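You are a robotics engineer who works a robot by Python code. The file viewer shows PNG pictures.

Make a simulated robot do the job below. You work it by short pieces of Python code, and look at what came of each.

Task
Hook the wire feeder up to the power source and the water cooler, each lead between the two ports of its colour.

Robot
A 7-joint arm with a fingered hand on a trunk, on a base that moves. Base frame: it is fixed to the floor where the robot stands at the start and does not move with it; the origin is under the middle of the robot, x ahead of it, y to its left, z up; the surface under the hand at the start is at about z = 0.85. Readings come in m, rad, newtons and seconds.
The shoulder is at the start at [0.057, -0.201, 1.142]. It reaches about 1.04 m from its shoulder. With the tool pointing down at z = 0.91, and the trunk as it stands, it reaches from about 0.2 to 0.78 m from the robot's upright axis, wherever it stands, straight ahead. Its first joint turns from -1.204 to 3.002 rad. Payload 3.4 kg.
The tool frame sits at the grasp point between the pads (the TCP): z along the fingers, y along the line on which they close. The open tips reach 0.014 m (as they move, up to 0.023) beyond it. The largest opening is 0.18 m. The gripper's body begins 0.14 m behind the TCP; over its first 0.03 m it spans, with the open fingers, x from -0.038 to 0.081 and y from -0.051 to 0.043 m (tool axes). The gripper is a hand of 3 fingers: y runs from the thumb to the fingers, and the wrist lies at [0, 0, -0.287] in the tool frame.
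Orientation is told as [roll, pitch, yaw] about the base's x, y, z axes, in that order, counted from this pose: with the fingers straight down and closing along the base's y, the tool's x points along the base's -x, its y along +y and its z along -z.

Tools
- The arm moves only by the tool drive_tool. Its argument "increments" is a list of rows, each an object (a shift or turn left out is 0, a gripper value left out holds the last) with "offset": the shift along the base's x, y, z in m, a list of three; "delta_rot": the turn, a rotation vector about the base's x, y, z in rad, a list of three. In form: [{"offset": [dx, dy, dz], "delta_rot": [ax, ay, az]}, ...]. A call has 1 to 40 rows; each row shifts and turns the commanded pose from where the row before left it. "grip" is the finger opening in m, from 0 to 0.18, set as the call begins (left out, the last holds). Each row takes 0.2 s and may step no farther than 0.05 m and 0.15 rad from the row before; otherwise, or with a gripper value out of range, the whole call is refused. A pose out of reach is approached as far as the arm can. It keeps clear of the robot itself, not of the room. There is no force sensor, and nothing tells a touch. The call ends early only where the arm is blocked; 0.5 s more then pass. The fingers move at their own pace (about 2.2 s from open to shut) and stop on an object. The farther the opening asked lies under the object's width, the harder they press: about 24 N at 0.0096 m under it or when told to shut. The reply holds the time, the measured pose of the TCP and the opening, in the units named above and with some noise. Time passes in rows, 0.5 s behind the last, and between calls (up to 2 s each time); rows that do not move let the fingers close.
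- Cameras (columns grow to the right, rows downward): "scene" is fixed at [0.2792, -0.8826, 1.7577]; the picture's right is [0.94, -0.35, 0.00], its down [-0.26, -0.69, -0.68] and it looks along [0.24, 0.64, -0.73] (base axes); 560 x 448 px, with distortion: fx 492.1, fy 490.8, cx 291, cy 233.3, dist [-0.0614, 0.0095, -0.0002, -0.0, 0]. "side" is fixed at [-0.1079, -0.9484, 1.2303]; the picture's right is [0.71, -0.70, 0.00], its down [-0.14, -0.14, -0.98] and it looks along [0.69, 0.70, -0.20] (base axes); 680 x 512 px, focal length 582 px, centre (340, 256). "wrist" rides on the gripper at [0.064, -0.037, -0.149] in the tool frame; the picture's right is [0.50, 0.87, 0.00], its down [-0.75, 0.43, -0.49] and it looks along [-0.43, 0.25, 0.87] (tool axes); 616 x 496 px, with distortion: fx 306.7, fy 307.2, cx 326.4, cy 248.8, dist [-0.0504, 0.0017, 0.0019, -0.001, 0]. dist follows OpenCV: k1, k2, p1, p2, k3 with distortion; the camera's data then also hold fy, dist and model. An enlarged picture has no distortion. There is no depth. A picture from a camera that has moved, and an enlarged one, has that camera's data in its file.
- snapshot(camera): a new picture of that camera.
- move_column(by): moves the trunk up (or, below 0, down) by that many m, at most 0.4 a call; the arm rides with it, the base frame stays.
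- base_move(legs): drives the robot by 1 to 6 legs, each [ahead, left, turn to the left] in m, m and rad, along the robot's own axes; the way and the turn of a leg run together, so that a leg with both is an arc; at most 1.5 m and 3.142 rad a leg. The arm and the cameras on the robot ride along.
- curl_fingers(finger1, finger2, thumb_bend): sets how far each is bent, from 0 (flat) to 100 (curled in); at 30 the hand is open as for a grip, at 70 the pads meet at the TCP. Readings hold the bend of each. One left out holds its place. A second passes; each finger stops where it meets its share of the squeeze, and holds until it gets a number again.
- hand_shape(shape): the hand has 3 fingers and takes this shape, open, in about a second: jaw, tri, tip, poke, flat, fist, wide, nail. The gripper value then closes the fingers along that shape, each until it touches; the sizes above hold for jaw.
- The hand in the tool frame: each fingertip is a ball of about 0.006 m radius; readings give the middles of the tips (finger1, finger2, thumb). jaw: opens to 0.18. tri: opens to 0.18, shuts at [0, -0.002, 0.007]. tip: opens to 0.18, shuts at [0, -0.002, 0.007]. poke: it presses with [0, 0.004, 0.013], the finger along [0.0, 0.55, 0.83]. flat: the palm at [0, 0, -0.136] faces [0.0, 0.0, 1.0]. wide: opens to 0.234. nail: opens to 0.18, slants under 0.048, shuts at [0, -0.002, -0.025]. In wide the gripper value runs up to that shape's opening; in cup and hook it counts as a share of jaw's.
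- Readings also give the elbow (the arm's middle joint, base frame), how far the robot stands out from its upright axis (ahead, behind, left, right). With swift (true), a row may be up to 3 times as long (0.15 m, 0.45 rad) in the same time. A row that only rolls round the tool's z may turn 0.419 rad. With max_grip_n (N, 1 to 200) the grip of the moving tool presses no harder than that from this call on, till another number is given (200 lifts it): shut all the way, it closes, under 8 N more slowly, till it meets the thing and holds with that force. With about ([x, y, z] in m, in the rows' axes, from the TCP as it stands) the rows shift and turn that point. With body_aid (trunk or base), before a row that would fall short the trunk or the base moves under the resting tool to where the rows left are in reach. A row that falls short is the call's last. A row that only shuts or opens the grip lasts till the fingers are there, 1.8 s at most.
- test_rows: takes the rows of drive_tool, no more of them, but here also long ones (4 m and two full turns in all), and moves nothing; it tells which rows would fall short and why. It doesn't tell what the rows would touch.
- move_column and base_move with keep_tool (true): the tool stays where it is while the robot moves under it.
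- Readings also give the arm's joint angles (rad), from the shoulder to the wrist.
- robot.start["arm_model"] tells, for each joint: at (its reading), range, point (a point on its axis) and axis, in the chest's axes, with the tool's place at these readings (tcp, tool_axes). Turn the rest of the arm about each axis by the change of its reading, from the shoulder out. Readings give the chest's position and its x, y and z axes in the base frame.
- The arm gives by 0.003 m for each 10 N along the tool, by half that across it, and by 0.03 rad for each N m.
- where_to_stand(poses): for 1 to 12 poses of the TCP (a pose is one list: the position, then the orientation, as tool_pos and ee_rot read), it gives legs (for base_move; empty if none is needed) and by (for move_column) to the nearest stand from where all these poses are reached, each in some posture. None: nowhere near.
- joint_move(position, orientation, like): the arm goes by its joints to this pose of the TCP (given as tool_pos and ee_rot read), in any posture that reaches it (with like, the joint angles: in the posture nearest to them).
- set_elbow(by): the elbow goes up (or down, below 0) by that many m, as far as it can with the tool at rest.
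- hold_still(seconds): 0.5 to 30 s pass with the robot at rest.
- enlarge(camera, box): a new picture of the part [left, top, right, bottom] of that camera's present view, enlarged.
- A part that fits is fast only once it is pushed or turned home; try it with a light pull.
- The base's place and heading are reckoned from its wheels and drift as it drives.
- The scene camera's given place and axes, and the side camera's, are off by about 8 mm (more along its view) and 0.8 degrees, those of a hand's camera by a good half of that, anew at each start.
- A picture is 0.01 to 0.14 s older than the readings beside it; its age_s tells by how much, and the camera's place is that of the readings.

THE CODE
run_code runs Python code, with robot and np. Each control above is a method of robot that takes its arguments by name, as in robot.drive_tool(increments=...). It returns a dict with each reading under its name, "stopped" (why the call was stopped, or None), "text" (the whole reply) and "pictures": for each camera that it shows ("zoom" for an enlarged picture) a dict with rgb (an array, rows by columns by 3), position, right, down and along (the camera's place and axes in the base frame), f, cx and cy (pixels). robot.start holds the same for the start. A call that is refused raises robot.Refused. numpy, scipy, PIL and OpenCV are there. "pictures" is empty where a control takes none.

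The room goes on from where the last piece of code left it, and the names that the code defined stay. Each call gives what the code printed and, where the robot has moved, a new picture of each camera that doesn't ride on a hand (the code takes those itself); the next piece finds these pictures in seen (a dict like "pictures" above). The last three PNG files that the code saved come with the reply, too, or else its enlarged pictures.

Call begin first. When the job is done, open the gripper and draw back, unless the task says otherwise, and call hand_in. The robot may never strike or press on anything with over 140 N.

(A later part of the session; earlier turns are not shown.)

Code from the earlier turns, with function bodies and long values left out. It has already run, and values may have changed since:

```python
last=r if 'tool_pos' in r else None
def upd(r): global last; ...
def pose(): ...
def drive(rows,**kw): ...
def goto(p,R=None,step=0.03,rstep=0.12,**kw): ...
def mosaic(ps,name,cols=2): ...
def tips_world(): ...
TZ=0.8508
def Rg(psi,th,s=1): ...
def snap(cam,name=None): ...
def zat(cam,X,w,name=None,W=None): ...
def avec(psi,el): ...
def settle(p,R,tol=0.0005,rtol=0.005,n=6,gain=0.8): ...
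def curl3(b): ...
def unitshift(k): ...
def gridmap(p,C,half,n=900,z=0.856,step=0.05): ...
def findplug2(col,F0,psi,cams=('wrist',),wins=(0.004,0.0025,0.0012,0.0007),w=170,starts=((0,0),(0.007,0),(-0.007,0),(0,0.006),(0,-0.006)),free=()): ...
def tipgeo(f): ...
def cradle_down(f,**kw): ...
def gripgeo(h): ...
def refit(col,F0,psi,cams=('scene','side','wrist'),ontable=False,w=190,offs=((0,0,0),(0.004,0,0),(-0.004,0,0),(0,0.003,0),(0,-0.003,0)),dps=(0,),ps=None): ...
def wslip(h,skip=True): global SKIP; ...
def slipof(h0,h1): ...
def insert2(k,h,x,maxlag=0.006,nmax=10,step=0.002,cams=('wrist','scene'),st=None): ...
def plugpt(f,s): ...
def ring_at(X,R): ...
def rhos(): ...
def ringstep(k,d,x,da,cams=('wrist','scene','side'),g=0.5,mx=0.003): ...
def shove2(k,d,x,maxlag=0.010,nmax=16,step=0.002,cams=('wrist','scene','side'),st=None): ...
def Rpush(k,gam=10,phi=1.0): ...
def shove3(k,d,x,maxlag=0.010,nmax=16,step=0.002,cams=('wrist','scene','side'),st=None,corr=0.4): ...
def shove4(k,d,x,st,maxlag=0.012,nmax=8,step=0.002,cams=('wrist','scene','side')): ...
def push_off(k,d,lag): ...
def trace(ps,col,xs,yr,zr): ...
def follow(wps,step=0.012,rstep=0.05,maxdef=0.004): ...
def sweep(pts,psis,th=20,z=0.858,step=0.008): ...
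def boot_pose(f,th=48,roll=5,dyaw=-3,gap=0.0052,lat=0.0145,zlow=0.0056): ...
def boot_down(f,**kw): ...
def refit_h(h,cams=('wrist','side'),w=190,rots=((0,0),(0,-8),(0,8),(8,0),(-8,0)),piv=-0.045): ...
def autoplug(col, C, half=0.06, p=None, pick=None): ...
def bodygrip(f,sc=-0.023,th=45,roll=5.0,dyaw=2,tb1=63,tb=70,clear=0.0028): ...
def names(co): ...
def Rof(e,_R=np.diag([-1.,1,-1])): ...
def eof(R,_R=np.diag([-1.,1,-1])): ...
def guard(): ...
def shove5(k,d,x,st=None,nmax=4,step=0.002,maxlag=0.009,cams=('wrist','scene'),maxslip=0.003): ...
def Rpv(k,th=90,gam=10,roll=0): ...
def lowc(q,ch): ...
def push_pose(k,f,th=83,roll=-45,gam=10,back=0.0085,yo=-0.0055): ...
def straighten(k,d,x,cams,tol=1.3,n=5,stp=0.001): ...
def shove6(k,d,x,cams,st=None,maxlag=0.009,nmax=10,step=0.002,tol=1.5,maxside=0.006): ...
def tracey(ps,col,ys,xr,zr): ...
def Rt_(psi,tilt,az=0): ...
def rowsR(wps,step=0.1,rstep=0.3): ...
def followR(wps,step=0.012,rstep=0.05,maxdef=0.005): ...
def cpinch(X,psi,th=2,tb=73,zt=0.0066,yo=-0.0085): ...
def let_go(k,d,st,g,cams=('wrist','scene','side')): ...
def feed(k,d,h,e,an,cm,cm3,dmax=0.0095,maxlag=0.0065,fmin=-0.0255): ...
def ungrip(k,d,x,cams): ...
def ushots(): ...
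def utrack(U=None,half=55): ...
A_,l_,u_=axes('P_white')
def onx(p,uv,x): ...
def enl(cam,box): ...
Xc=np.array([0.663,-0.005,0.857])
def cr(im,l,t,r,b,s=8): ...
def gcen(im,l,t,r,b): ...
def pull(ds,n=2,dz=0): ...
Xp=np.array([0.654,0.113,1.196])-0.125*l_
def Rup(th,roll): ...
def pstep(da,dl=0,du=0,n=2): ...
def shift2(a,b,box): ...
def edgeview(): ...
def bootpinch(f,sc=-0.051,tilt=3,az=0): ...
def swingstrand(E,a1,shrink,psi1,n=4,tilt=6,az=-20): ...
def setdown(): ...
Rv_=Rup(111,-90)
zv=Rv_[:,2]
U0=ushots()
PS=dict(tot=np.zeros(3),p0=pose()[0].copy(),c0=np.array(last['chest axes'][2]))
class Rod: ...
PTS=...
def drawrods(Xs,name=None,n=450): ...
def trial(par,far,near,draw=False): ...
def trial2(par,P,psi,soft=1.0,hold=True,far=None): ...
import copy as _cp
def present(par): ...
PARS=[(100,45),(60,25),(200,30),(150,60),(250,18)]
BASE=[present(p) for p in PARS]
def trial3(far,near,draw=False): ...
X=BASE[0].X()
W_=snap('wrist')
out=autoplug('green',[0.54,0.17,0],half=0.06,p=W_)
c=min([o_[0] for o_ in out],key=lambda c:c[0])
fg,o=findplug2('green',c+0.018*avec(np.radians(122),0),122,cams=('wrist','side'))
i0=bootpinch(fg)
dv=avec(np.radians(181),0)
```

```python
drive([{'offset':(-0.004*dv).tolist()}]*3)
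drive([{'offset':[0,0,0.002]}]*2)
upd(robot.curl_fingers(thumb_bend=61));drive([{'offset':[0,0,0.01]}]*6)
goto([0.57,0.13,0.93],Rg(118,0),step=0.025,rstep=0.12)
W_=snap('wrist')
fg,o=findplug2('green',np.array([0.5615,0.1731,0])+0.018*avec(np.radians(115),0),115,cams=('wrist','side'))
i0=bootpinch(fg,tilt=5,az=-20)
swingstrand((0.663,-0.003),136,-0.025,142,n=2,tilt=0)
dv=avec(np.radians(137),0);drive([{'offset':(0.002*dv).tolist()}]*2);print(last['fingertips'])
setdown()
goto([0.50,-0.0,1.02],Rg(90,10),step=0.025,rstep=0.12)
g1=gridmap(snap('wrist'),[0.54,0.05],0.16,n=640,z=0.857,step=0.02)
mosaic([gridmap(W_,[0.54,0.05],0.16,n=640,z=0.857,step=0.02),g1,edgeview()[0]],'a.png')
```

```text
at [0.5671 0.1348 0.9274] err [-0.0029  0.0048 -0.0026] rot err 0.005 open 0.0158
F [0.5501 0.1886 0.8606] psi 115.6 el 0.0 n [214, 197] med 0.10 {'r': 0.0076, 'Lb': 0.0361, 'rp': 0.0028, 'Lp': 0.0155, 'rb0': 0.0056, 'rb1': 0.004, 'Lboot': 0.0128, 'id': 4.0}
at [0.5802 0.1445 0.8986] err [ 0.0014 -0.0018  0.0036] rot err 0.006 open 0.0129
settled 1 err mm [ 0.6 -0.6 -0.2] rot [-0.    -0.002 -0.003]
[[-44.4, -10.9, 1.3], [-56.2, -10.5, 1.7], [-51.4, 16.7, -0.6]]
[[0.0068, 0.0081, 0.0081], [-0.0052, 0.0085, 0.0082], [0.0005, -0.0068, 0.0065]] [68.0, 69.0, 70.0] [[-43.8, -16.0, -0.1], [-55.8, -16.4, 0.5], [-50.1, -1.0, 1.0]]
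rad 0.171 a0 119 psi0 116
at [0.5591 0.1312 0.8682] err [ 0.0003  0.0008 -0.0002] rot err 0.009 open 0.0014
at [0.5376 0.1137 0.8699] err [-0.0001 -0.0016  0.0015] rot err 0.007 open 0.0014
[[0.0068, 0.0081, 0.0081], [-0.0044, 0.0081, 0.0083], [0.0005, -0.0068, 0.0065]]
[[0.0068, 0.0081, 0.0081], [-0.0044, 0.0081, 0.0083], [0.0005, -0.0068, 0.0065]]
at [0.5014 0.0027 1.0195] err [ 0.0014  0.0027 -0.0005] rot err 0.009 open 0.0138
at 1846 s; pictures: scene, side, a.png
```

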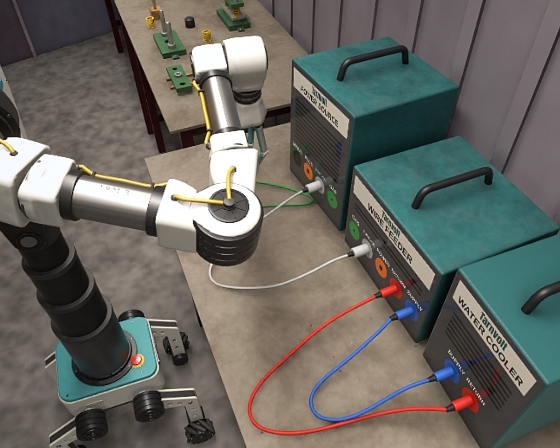

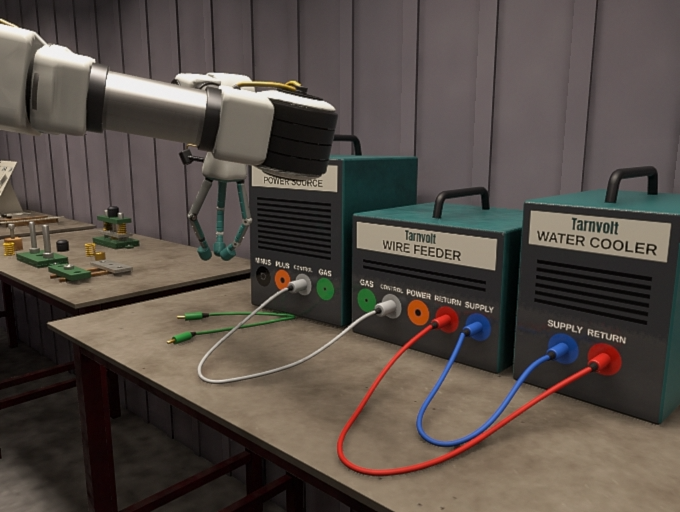

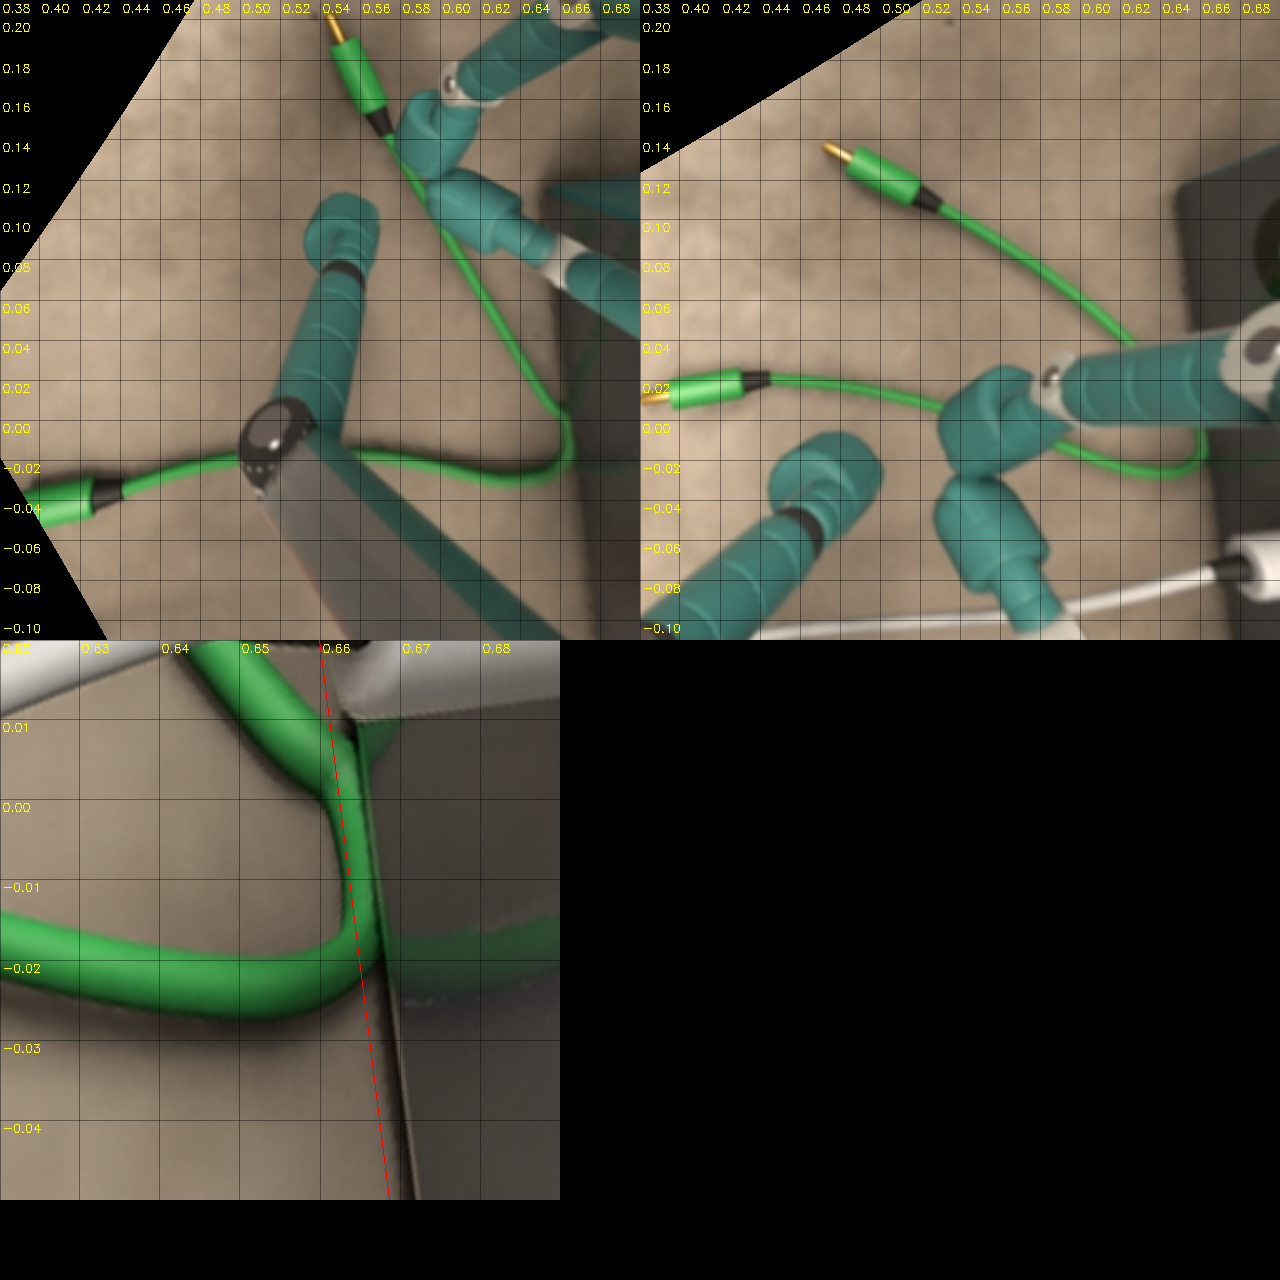

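```python
def tipup(rise=5.5):
    global U0,PS
    curl3(70)
    followR([([0.53,0.02,1.11],Rg(25,45)),([0.57,0.0,1.13],Rup(80,-45)),(Xp-0.06*zv+[0,0,0.008],Rv_)],step=0.02,rstep=0.1)
    ps_=Xp-0.023*A_;ps_[2]=1.160
    goto(ps_,Rv_,step=0.008);settle(ps_,Rv_,n=2)
    U0=ushots();PS=dict(tot=np.zeros(3),p0=pose()[0].copy(),c0=np.array(last['chest axes'][2]))
    pstep(0.005)
    for i in range(12):
        lag,F_,t,s_=pstep(0.0028,-0.0007,0.0018)
        if s_ or np.linalg.norm(lag)>0.028 or F_>80 or t['gas'][2]>2.5: break
    for i in range(14):
        lag,F_,t,s_=pstep(0.0012,0,0.0009)
        if s_ or np.linalg.norm(lag)>0.038 or F_>102 or t['gas'][2]>rise: break
tipup()
mosaic([zat('side',Xc,80),zat('scene',np.array([0.60,0.0,0.86]),110)]+edgeview(),'a.png')
```

```text
at [0.5311 0.0179 1.1093] err [ 0.0011 -0.0021 -0.0007] rot err 0.006 open 0.0002
   finger give 0.0 [ 1.16  0.63 -1.28  2.46  0.62 -1.59  2.76] {'elbow': 0.232, 'wrist': 0.393, 'fore': 0.365}
at [ 0.5697 -0.0002  1.1296] err [-0.0003 -0.0002 -0.0004] rot err 0.005 open 0.0002
   finger give 0.0 [ 1.22  0.59 -1.85  2.33 -0.36 -1.67  2.49] {'elbow': 0.228, 'wrist': 0.259, 'fore': 0.21}
at [ 0.6124 -0.0174  1.1514] err [-0.0015  0.0006  0.0019] rot err 0.006 open 0.0002
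   finger give 0.0 [ 1.26  0.55 -2.08  1.91 -0.93 -1.65  2.09] {'elbow': 0.237, 'wrist': 0.129, 'fore': 0.091}
at [ 0.6482 -0.015   1.1604] err [ 0.0016 -0.0011  0.0004] rot err 0.005 open 0.0002
settled 1 err mm [ 0.5 -1.7  0.5] rot [-0.005  0.001 -0.007]
cmd 5 lag [-0.7  1.7 -0.4] F 2 (-1 0 -1) [-0.  0. -0.] [-0. -0.  0.] [[6, 4, 8], [-5, 3, 8], [0, -7, 8]]
cmd 8 lag [2.1 1.9 0.6] F 2 (1 0 2) [0. 0. 0.] [0. 0. 0.] [[6, 4, 8], [-6, 4, 8], [0, -6, 7]]
cmd 11 lag [5.  1.4 2.1] F 12 (10 -1 7) [0.2 0.1 0. ] [0.1 0.1 0. ] [[6, 4, 8], [-6, 4, 8], [0, -6, 7]]
cmd 13 lag [7.5 0.8 3.7] F 22 (18 0 12) [0.2 0.1 0.1] [0.1 0.1 0.1] [[6, 4, 8], [-6, 4, 8], [0, -6, 7]]
cmd 16 lag [ 8.9 -1.9  4.7] F 30 (25 1 16) [0.6 0.  0.6] [ 0.2 -0.1  0.6] [[6, 4, 8], [-6, 4, 8], [0, -6, 7]]
cmd 19 lag [10.3 -2.   5.3] F 37 (32 3 18) [0.7 0.1 0.6] [ 0.2 -0.1  0.6] [[6, 4, 8], [-6, 4, 8], [0, -5, 6]]
cmd 22 lag [12.8 -2.2  8.5] F 51 (42 5 28) [0.8 0.2 0.7] [0.3 0.  0.6] [[6, 4, 8], [-6, 4, 8], [0, -6, 6]]
cmd 25 lag [14.4 -2.3 10.5] F 56 (43 2 35) [1.3 0.1 1.2] [0.5 0.2 1.1] [[6, 4, 8], [-6, 4, 8], [0, -4, 6]]
cmd 27 lag [17.1 -3.7 11.1] F 60 (48 0 37) [1.4 0.1 1.2] [0.6 0.3 1.1] [[6, 4, 8], [-6, 4, 8], [0, -5, 6]]
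cmd 30 lag [20.7 -6.  13.9] F 74 (57 3 46) [1.6 0.3 1.2] [0.6 0.3 1.2] [[6, 4, 8], [-7, 5, 9], [0, -4, 7]]
cmd 33 lag [23.4 -5.1 14.9] F 79 (61 6 50) [1.6 0.3 1.3] [0.7 0.3 1.2] [[6, 4, 8], [-6, 4, 8], [0, -5, 6]]
cmd 34 lag [23.7 -4.4 11.4] F 74 (63 6 38) [1.5 0.3 1.3] [0.7 0.3 1.2] [[6, 4, 7], [-6, 1, 7], [0, -5, 6]]
cmd 35 lag [24.  -4.2 12.8] F 75 (61 8 43) [2.5 0.5 1.9] [0.8 0.2 1.7] [[7, 5, 7], [-6, 6, 7], [0, -2, 5]]
cmd 37 lag [23.  -4.4 13.5] F 77 (61 8 45) [2.4 0.4 1.9] [0.9 0.3 1.8] [[6, 8, 7], [-6, 6, 7], [0, -1, 5]]
cmd 38 lag [26.  -3.4 11.9] F 80 (69 12 40) [2.3 0.2 2. ] [1.  0.5 2. ] [[6, 4, 7], [-6, 3, 7], [0, -4, 5]]
cmd 39 lag [26.9 -3.3 13. ] F 84 (71 14 43) [2.7 0.3 2.2] [1.1 0.5 2.1] [[6, 4, 7], [-6, 3, 7], [0, -4, 5]]
cmd 40 lag [27.8 -3.4 12.4] F 85 (72 16 41) [2.9 0.2 2.7] [1.2 0.3 2.5] [[6, 3, 8], [-6, 2, 7], [0, -5, 6]]
cmd 41 lag [29.5 -4.2 12.4] F 87 (74 16 41) [3.3 0.2 3.1] [1.5 0.6 2.9] [[6, 3, 8], [-6, 2, 7], [0, -5, 6]]
cmd 43 lag [30.2 -4.1 12.8] F 89 (76 17 43) [3.7 0.2 3.4] [1.6 0.5 3.4] [[6, 3, 8], [-6, 2, 7], [0, -5, 6]]
cmd 44 lag [30.1 -4.8 12.6] F 88 (75 18 42) [4.2 0.3 3.7] [1.6 0.5 3.5] [[6, 3, 8], [-6, 2, 7], [0, -5, 6]]
cmd 45 lag [29.8 -3.4 13.4] F 91 (78 18 45) [6.3 0.7 5.3] [2.5 0.7 5.2] [[6, 3, 8], [-6, 2, 7], [0, -5, 6]]
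cmd 46 lag [28.4 -4.8 11.4] F 85 (73 20 38) [7.6 1.1 6.2] [3.  1.1 5.9] [[6, 3, 8], [-6, 2, 7], [0, -5, 6]]
at 1879 s; pictures: scene, side, a.png
```

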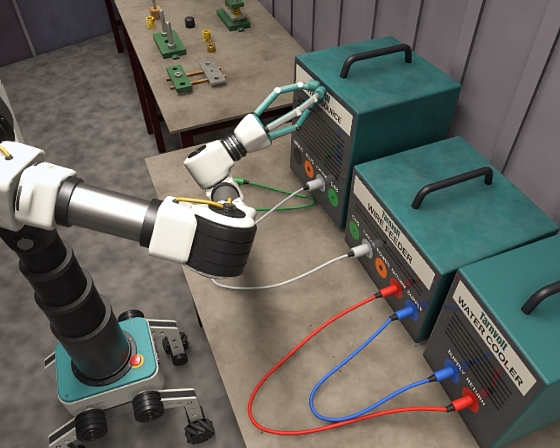

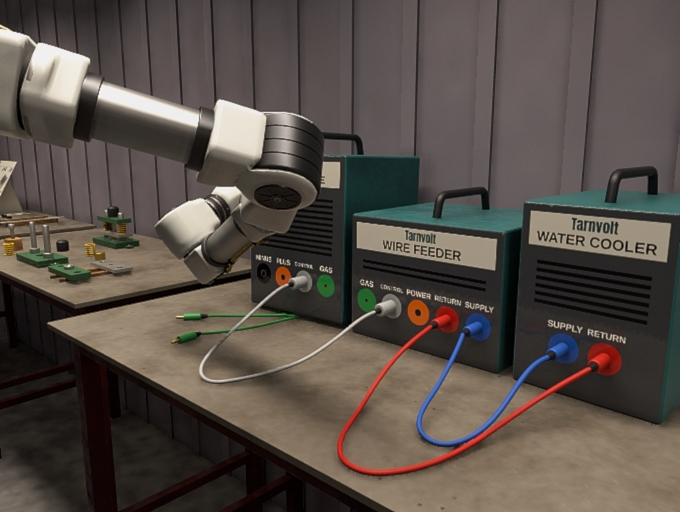

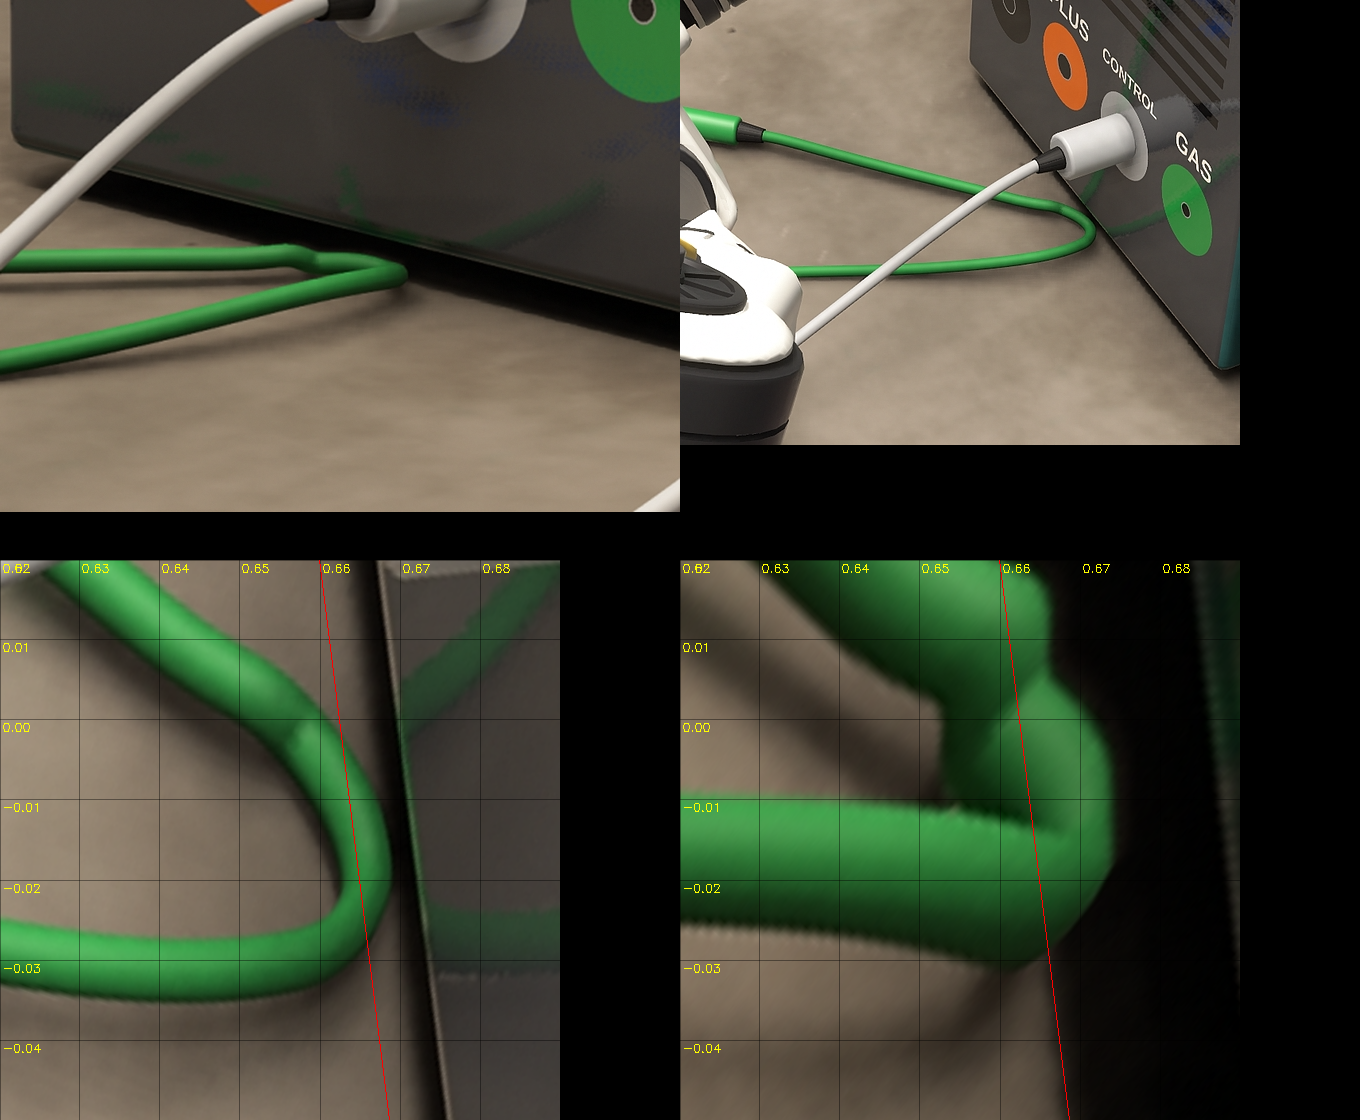

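```python
def tipdown():
    ims=[]
    for i in range(22):
        lag,F_,t,s_=pstep(-0.0018,0,-0.0015)
        if i in (4,8): ims.append(edgeview()[0])
        if F_<62: break
    for i in range(14):
        f_=min(1,0.004/max(np.linalg.norm(lag),1e-4));lag,F_,t,s_=pstep(*(-f_*lag))
        if F_<9 or lag[0]<0.002: break
    goto(pose()[0]-0.015*A_,step=0.005);goto(pose()[0]-0.035*zv,step=0.012)
    print(utrack(),unitshift('P_white'))
    return ims
ims=tipdown()
mosaic(ims+[zat('side',Xc,50),edgeview()[0]],'a.png')
```

```text
cmd 44 lag [30.5 -4.9 13. ] F 93 (80 18 43) [6.  0.7 5.2] [2.2 0.6 5. ] [[6, 3, 8], [-6, 2, 7], [0, -5, 6]]
cmd 43 lag [30.5 -4.  10.6] F 84 (74 18 35) [5.3 0.8 4.3] [2.1 0.8 4. ] [[6, 3, 8], [-5, 2, 8], [0, -5, 6]]
cmd 41 lag [28.7 -3.7 12.3] F 89 (77 18 41) [2.9 0.3 2.4] [1.1 0.3 2.2] [[6, 3, 8], [-5, 2, 8], [0, -5, 6]]
cmd 39 lag [27.1 -2.7 10.8] F 83 (73 17 36) [2.5 0.4 1.9] [1.  0.4 1.9] [[6, 3, 8], [-5, 2, 8], [0, -5, 6]]
cmd 37 lag [25.8 -2.7  9.7] F 80 (71 17 32) [2.  0.4 1.5] [0.8 0.2 1.7] [[6, 3, 8], [-5, 2, 8], [0, -5, 6]]
cmd 35 lag [24.3 -4.4  8.3] F 73 (66 15 28) [1.6 0.  1.6] [0.7 0.1 1.5] [[6, 3, 8], [-5, 2, 8], [0, -5, 6]]
cmd 34 lag [22.7 -5.2  9. ] F 71 (64 12 30) [1.2 0.  1.2] [0.5 0.2 1.1] [[6, 3, 8], [-5, 2, 8], [0, -5, 6]]
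cmd 32 lag [21.3 -5.2  7.9] F 64 (57 8 26) [1.2 0.1 0.9] [0.5 0.1 0.9] [[6, 3, 8], [-5, 2, 8], [0, -4, 6]]
cmd 30 lag [20.7 -3.8  4.6] F 52 (49 7 15) [1.  0.1 0.8] [0.4 0.1 0.7] [[6, 3, 8], [-5, 3, 8], [0, -4, 6]]
cmd 26 lag [17.1 -3.1  3.9] F 45 (43 5 13) [0.9 0.  0.7] [0.5 0.1 0.6] [[6, 3, 8], [-6, 4, 7], [0, -4, 6]]
cmd 22 lag [11.1 -3.   5.8] F 40 (35 3 19) [0.9 0.2 0.6] [0.4 0.  0.6] [[8, 5, 7], [-7, 6, 7], [0, -3, 5]]
cmd 19 lag [10.  -1.9  2.4] F 29 (28 4 8) [-0.1 -0.2 -0.2] [-0.  -0.1 -0.2] [[7, 3, 8], [-7, 5, 7], [-1, -5, 6]]
cmd 15 lag [ 8.8 -0.7  1.1] F 22 (22 2 4) [-0.2 -0.2 -0.3] [ 0.  -0.1 -0.2] [[6, 4, 7], [-7, 5, 7], [0, -7, 7]]
cmd 11 lag [ 5.5 -0.1 -0.1] F 14 (13 2 -0) [-0.1 -0.  -0.3] [-0.  -0.1 -0.3] [[6, 4, 7], [-6, 3, 6], [1, -7, 8]]
cmd 7 lag [ 1.7 -1.2  0.6] F 6 (5 0 2) [-0.9 -0.3 -0.8] [-0.2 -0.  -0.8] [[6, 4, 7], [-6, 4, 6], [-1, -7, 9]]
at [ 0.64   -0.019   1.1679] err [ 0.0032 -0.0032 -0.0006] rot err 0.005 open 0.0002
at [ 0.6054 -0.0206  1.1562] err [-0.0022  0.0024  0.0008] rot err 0.002 open 0.0002
{'fr': array([-0.9, -0.3, -0.9]), 'rr': array([-0.8, -0.6, -0.1]), 'gas': array([-0.1,  0. , -0.9])} [ 0.  -0.3  0. ]
at 1893 s; pictures: scene, side, a.png
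```

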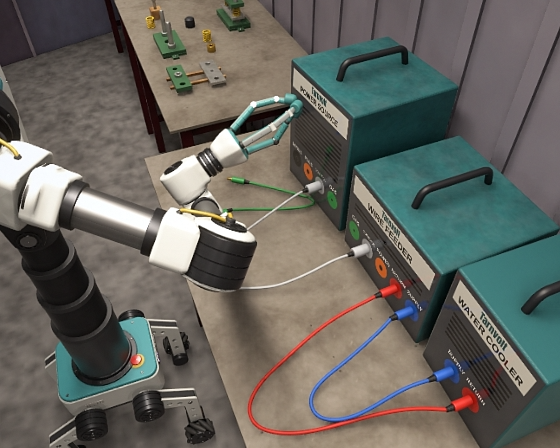

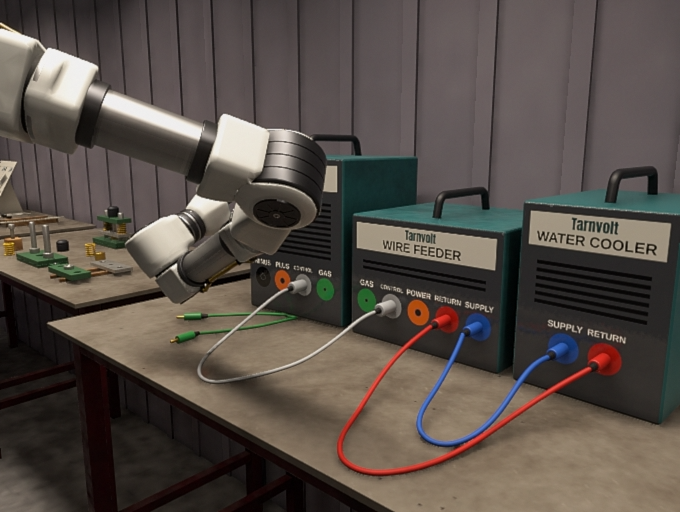

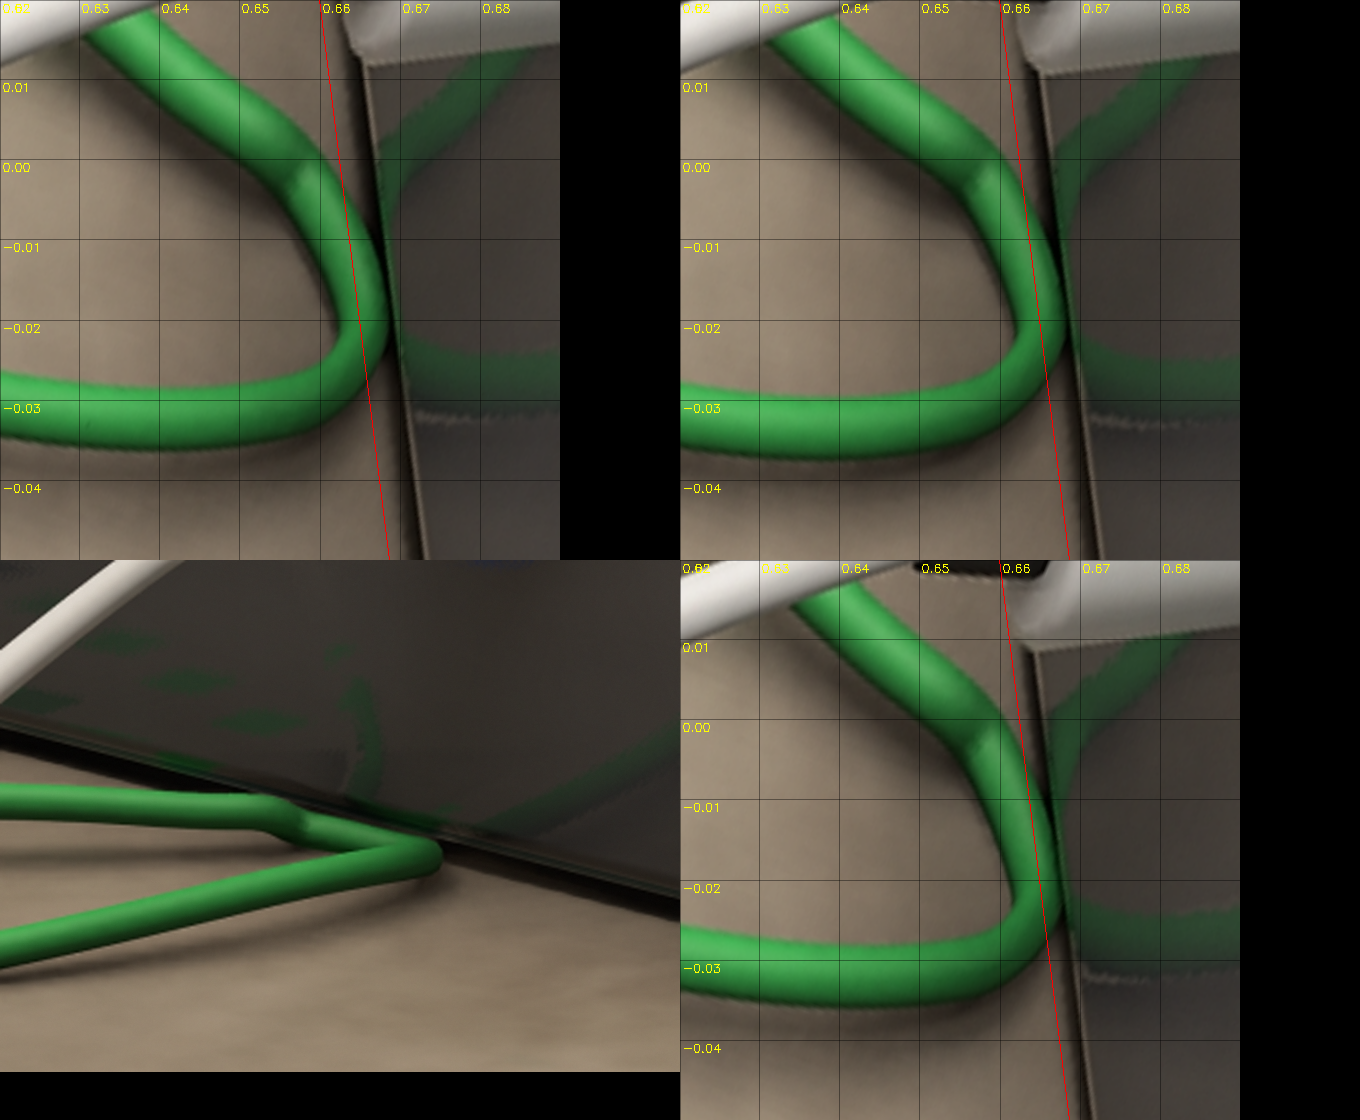

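```python
followR([([0.57,0.0,1.13],Rup(80,-45)),([0.53,0.02,1.11],Rg(25,45))],step=0.02,rstep=0.1)
upd(robot.curl_fingers(finger1=70,finger2=70,thumb_bend=61))
goto([0.49,0.03,1.03],Rg(100,10),step=0.025,rstep=0.12)
goto([0.46,0.01,0.935],Rg(172,0),step=0.025,rstep=0.12)
W_=snap('wrist')
out=autoplug('green',[0.42,0.02,0],half=0.05,p=W_)
c,ps_=out[0][0],out[0][1]%180;ps_=ps_ if ps_>90 else ps_+180
fg,o=findplug2('green',c+0.018*avec(np.radians(ps_),0),ps_,cams=('wrist','side'))
i0=bootpinch(fg,sc=-0.052)
pc=pose()[0];v_=pc-np.array([0.665,-0.022,0]);dv=avec(np.arctan2(v_[1],v_[0]),0);print(np.degrees(np.arctan2(v_[1],v_[0])))
PL=dict(tot=0,p0=pose()[0].copy(),c0=np.array(last['chest axes'][2]))
for i in range(12):
    dz=np.clip(TZ+0.008-tips_world()[:,2].min(),-0.0015,0.001)
    lag=pull(0.003,dz=dz*0.7)
    us=unitshift('P_white')
    if lag>0.0085 or (us is not None and us[2]<-2.5) or last['fingertips'][0][0]<0.002: break
mosaic([zat('side',Xc,50),zat('wrist',pose()[0],200),snap('wrist'),edgeview()[0]],'a.png')
```

```text
at [ 0.5711 -0.0015  1.1291] err [ 0.0011 -0.0015 -0.0009] rot err 0.006 open 0.0002
   finger give 0.0 [ 1.11  0.6  -1.74  2.32 -0.4  -1.64  2.4 ] {'elbow': 0.202, 'wrist': 0.261, 'fore': 0.211}
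at [0.5286 0.0192 1.1108] err [-0.0014 -0.0008  0.0008] rot err 0.004 open 0.0002
   finger give 0.0 [ 1.03  0.56 -1.16  2.46  0.58 -1.7   2.68] {'elbow': 0.193, 'wrist': 0.396, 'fore': 0.369}
at [0.4915 0.0295 1.0313] err [ 0.0015 -0.0005  0.0013] rot err 0.004 open 0.0157
at [0.4596 0.0101 0.9336] err [-0.0004  0.0001 -0.0014] rot err 0.007 open 0.0157
blob [0.4218 0.0129 0.8584] axis -173 area 584 [16. 37.]
F [0.4026 0.0098 0.8609] psi -172.6 el 0.0 n [210, 177] med 0.07 {'r': 0.0076, 'Lb': 0.0361, 'rp': 0.0028, 'Lp': 0.0155, 'rb0': 0.0056, 'rb1': 0.004, 'Lboot': 0.0128, 'id': 4.0}
at [0.4532 0.0262 0.8951] err [0.0005 0.0017 0.0007] rot err 0.002 open 0.0139
settled 1 err mm [ 1.5  1.5 -1.1] rot [-0.001 -0.001  0.002]
[[-45.5, -10.0, 2.2], [-56.1, -10.4, 3.1], [-49.6, 18.2, 2.7]]
[[0.007, 0.0083, 0.008], [-0.0062, 0.0066, 0.009], [-0.0002, -0.0072, 0.008]] [68.0, 69.0, 70.0] [[-43.9, -16.2, 1.3], [-57.1, -14.5, 1.0], [-51.1, -0.7, 1.8]]
167.78428086586914
cmd 3 lag 2.4 [[7, 8, 8], [-6, 7, 9], [0, -7, 8]] tilt [ 0.3 -0.1] z 8.1 [ 0.  -0.3 -0.2]
cmd 6 lag 2.6 [[7, 8, 8], [-6, 6, 8], [0, -7, 8]] tilt [ 0.2 -0.2] z 8.5 [ 0.  -0.2 -0.2]
cmd 9 lag 5.2 [[8, 7, 9], [-7, 5, 8], [1, -7, 7]] tilt [ 0.4 -0.3] z 7.3 [ 0.  -0.3 -0.2]
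cmd 12 lag 5.8 [[6, 7, 9], [-8, 5, 8], [0, -8, 8]] tilt [ 0.8 -0.4] z 8.6 [ 0.  -0.3 -0.2]
cmd 15 lag 6.7 [[5, 7, 8], [-8, 5, 8], [0, -7, 7]] tilt [ 0.9 -0.5] z 10.3 [ 0.  -0.3  0. ]
cmd 18 lag 6.9 [[5, 7, 7], [-8, 5, 8], [0, -4, 6]] tilt [ 0.6 -0.6] z 8.8 [ 0.  -0.4 -0.1]
cmd 21 lag 8.6 [[5, 7, 7], [-8, 5, 8], [0, -4, 6]] tilt [ 0.9 -0.8] z 9.2 [ 0.  -0.3  0.2]
at 1919 s; pictures: scene, side, a.png
```

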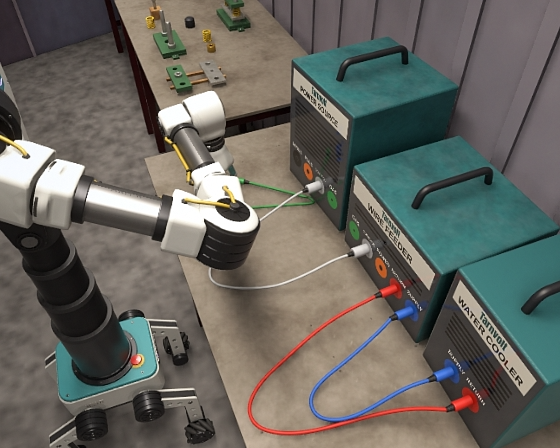

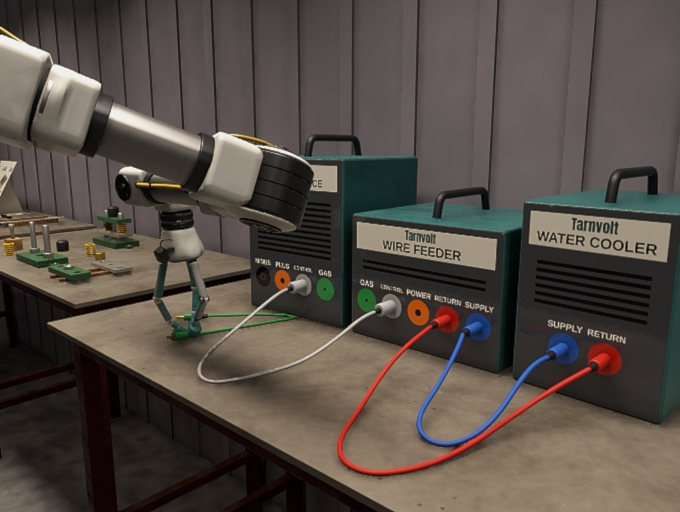

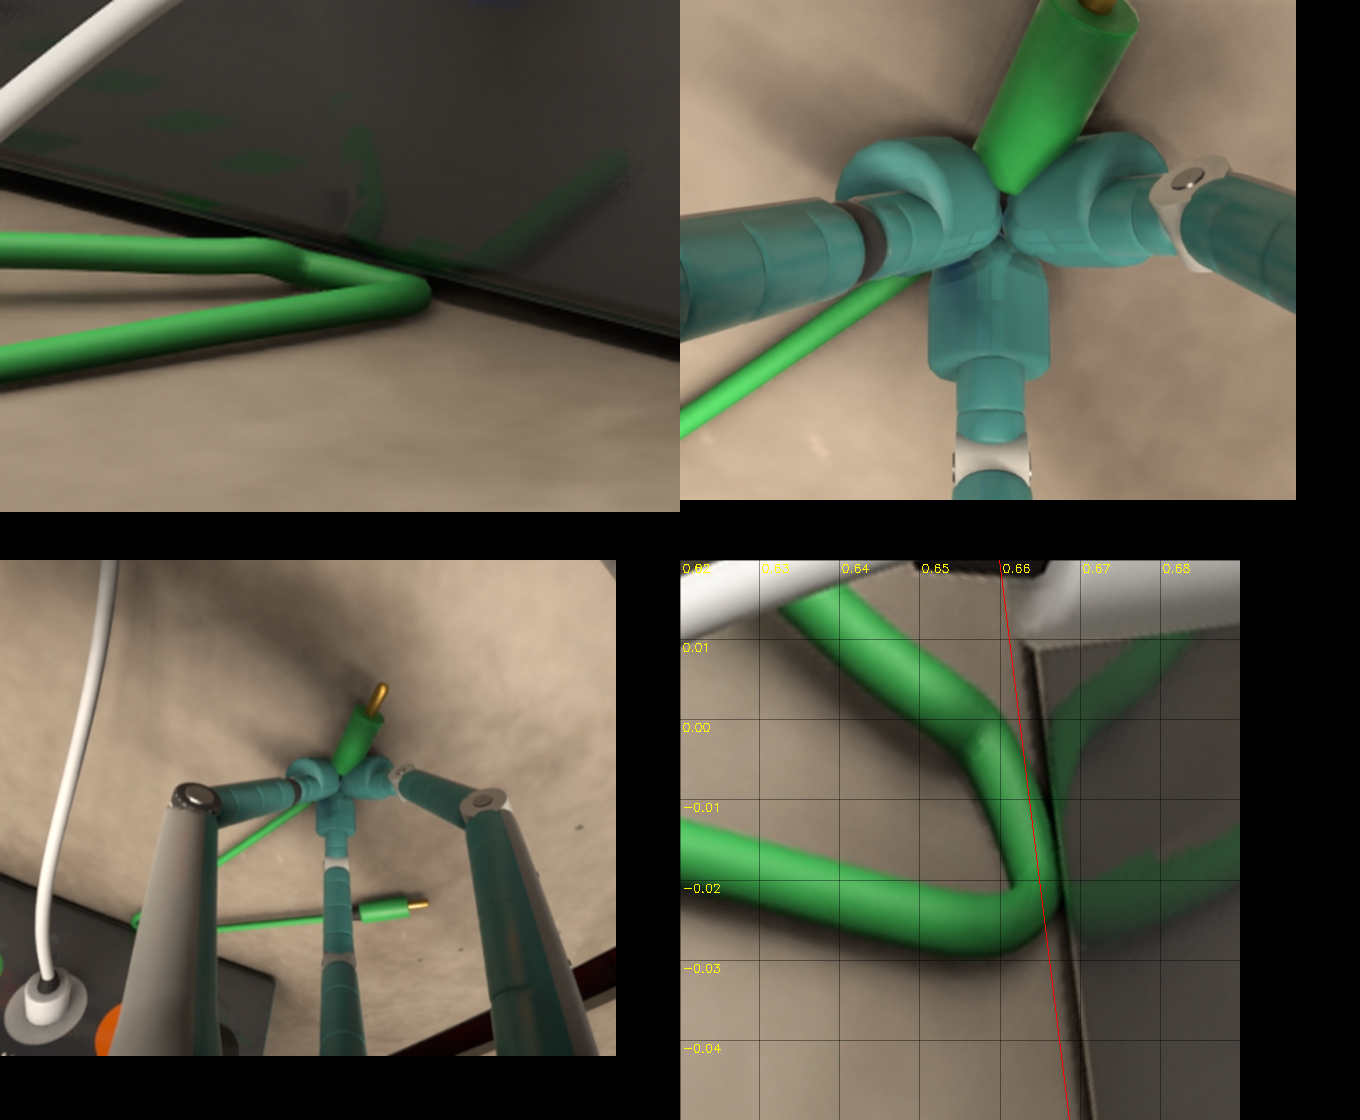

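```python
drive([{'offset':(-0.004*dv).tolist()}]*2)
drive([{'offset':[0,0,0.002]}]*2)
upd(robot.curl_fingers(thumb_bend=61));drive([{'offset':[0,0,0.01]}]*6)
goto([0.53,0.095,0.93],Rg(142,0),step=0.025,rstep=0.12)
W_=snap('wrist')
out=autoplug('green',[0.50,0.125,0],half=0.045,p=W_)
c,ps_=out[0][0],out[0][1]%180
fg,o=findplug2('green',c+0.018*avec(np.radians(ps_),0),ps_,cams=('wrist','side'))
i0=bootpinch(fg,sc=-0.052)
dv=avec(np.radians(137),0);PL=dict(tot=0,p0=pose()[0].copy(),c0=np.array(last['chest axes'][2]))
drive([{'offset':[0,0,0.002]}])
for i in range(6):
    lag=pull(0.002)
    if np.hypot(*(np.array(last['chest axes'][2])-PL['c0'])[:2])>0.0007: break
i1=edgeview()[0]
setdown()
goto([0.46,0.01,0.935],Rg(175,0),step=0.025,rstep=0.12)
W2=snap('wrist')
out=autoplug('green',[0.42,0.02,0],half=0.05,p=W2)
mosaic([i0,i1,gridmap(W_,[0.54,0.05],0.16,n=640,z=0.857,step=0.02),gridmap(W2,[0.54,0.05],0.16,n=640,z=0.857,step=0.02)],'a.png')
```

```text
at [0.5304 0.0936 0.9308] err [ 0.0004 -0.0014  0.0008] rot err 0.005 open 0.0147
blob [0.5017 0.1215 0.8584] axis 143 area 603 [16. 37.]
F [0.4864 0.1327 0.8604] psi 142.5 el 0.0 n [212, 209] med 0.07 {'r': 0.0076, 'Lb': 0.0361, 'rp': 0.0028, 'Lp': 0.0155, 'rb0': 0.0056, 'rb1': 0.004, 'Lboot': 0.0128, 'id': 4.0}
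at [0.5318 0.1075 0.8952] err [-0.0003  0.0001  0.0005] rot err 0.009 open 0.0129
settled 1 err mm [-0.2  1.1  0.1] rot [0.002 0.003 0.003]
[[-46.8, -10.4, -0.4], [-58.8, -9.7, 2.3], [-52.1, 16.7, 0.5]]
[[0.0053, 0.0078, 0.0077], [-0.0056, 0.0085, 0.0079], [-0.0001, -0.0074, 0.0081]] [69.0, 69.0, 70.0] [[-48.7, -16.1, 2.4], [-59.6, -16.7, 2.7], [-54.0, -0.9, 1.8]]
cmd 2 lag 0.5 [[5, 8, 8], [-6, 8, 8], [0, -7, 8]] tilt [ 0.2 -0.1] z 11.6 [ 0.  -0.2 -0.3]
cmd 4 lag 2.7 [[5, 8, 8], [-6, 8, 8], [0, -7, 8]] tilt [ 0.6 -0.7] z 11.2 [ 0.  -0.2 -0.3]
at [0.4619 0.0103 0.9363] err [0.0019 0.0003 0.0013] rot err 0.004 open 0.0137
blob [0.4163 0.0062 0.8584] axis -168 area 587 [16. 37.]
at 1942 s; pictures: scene, side, a.png
```

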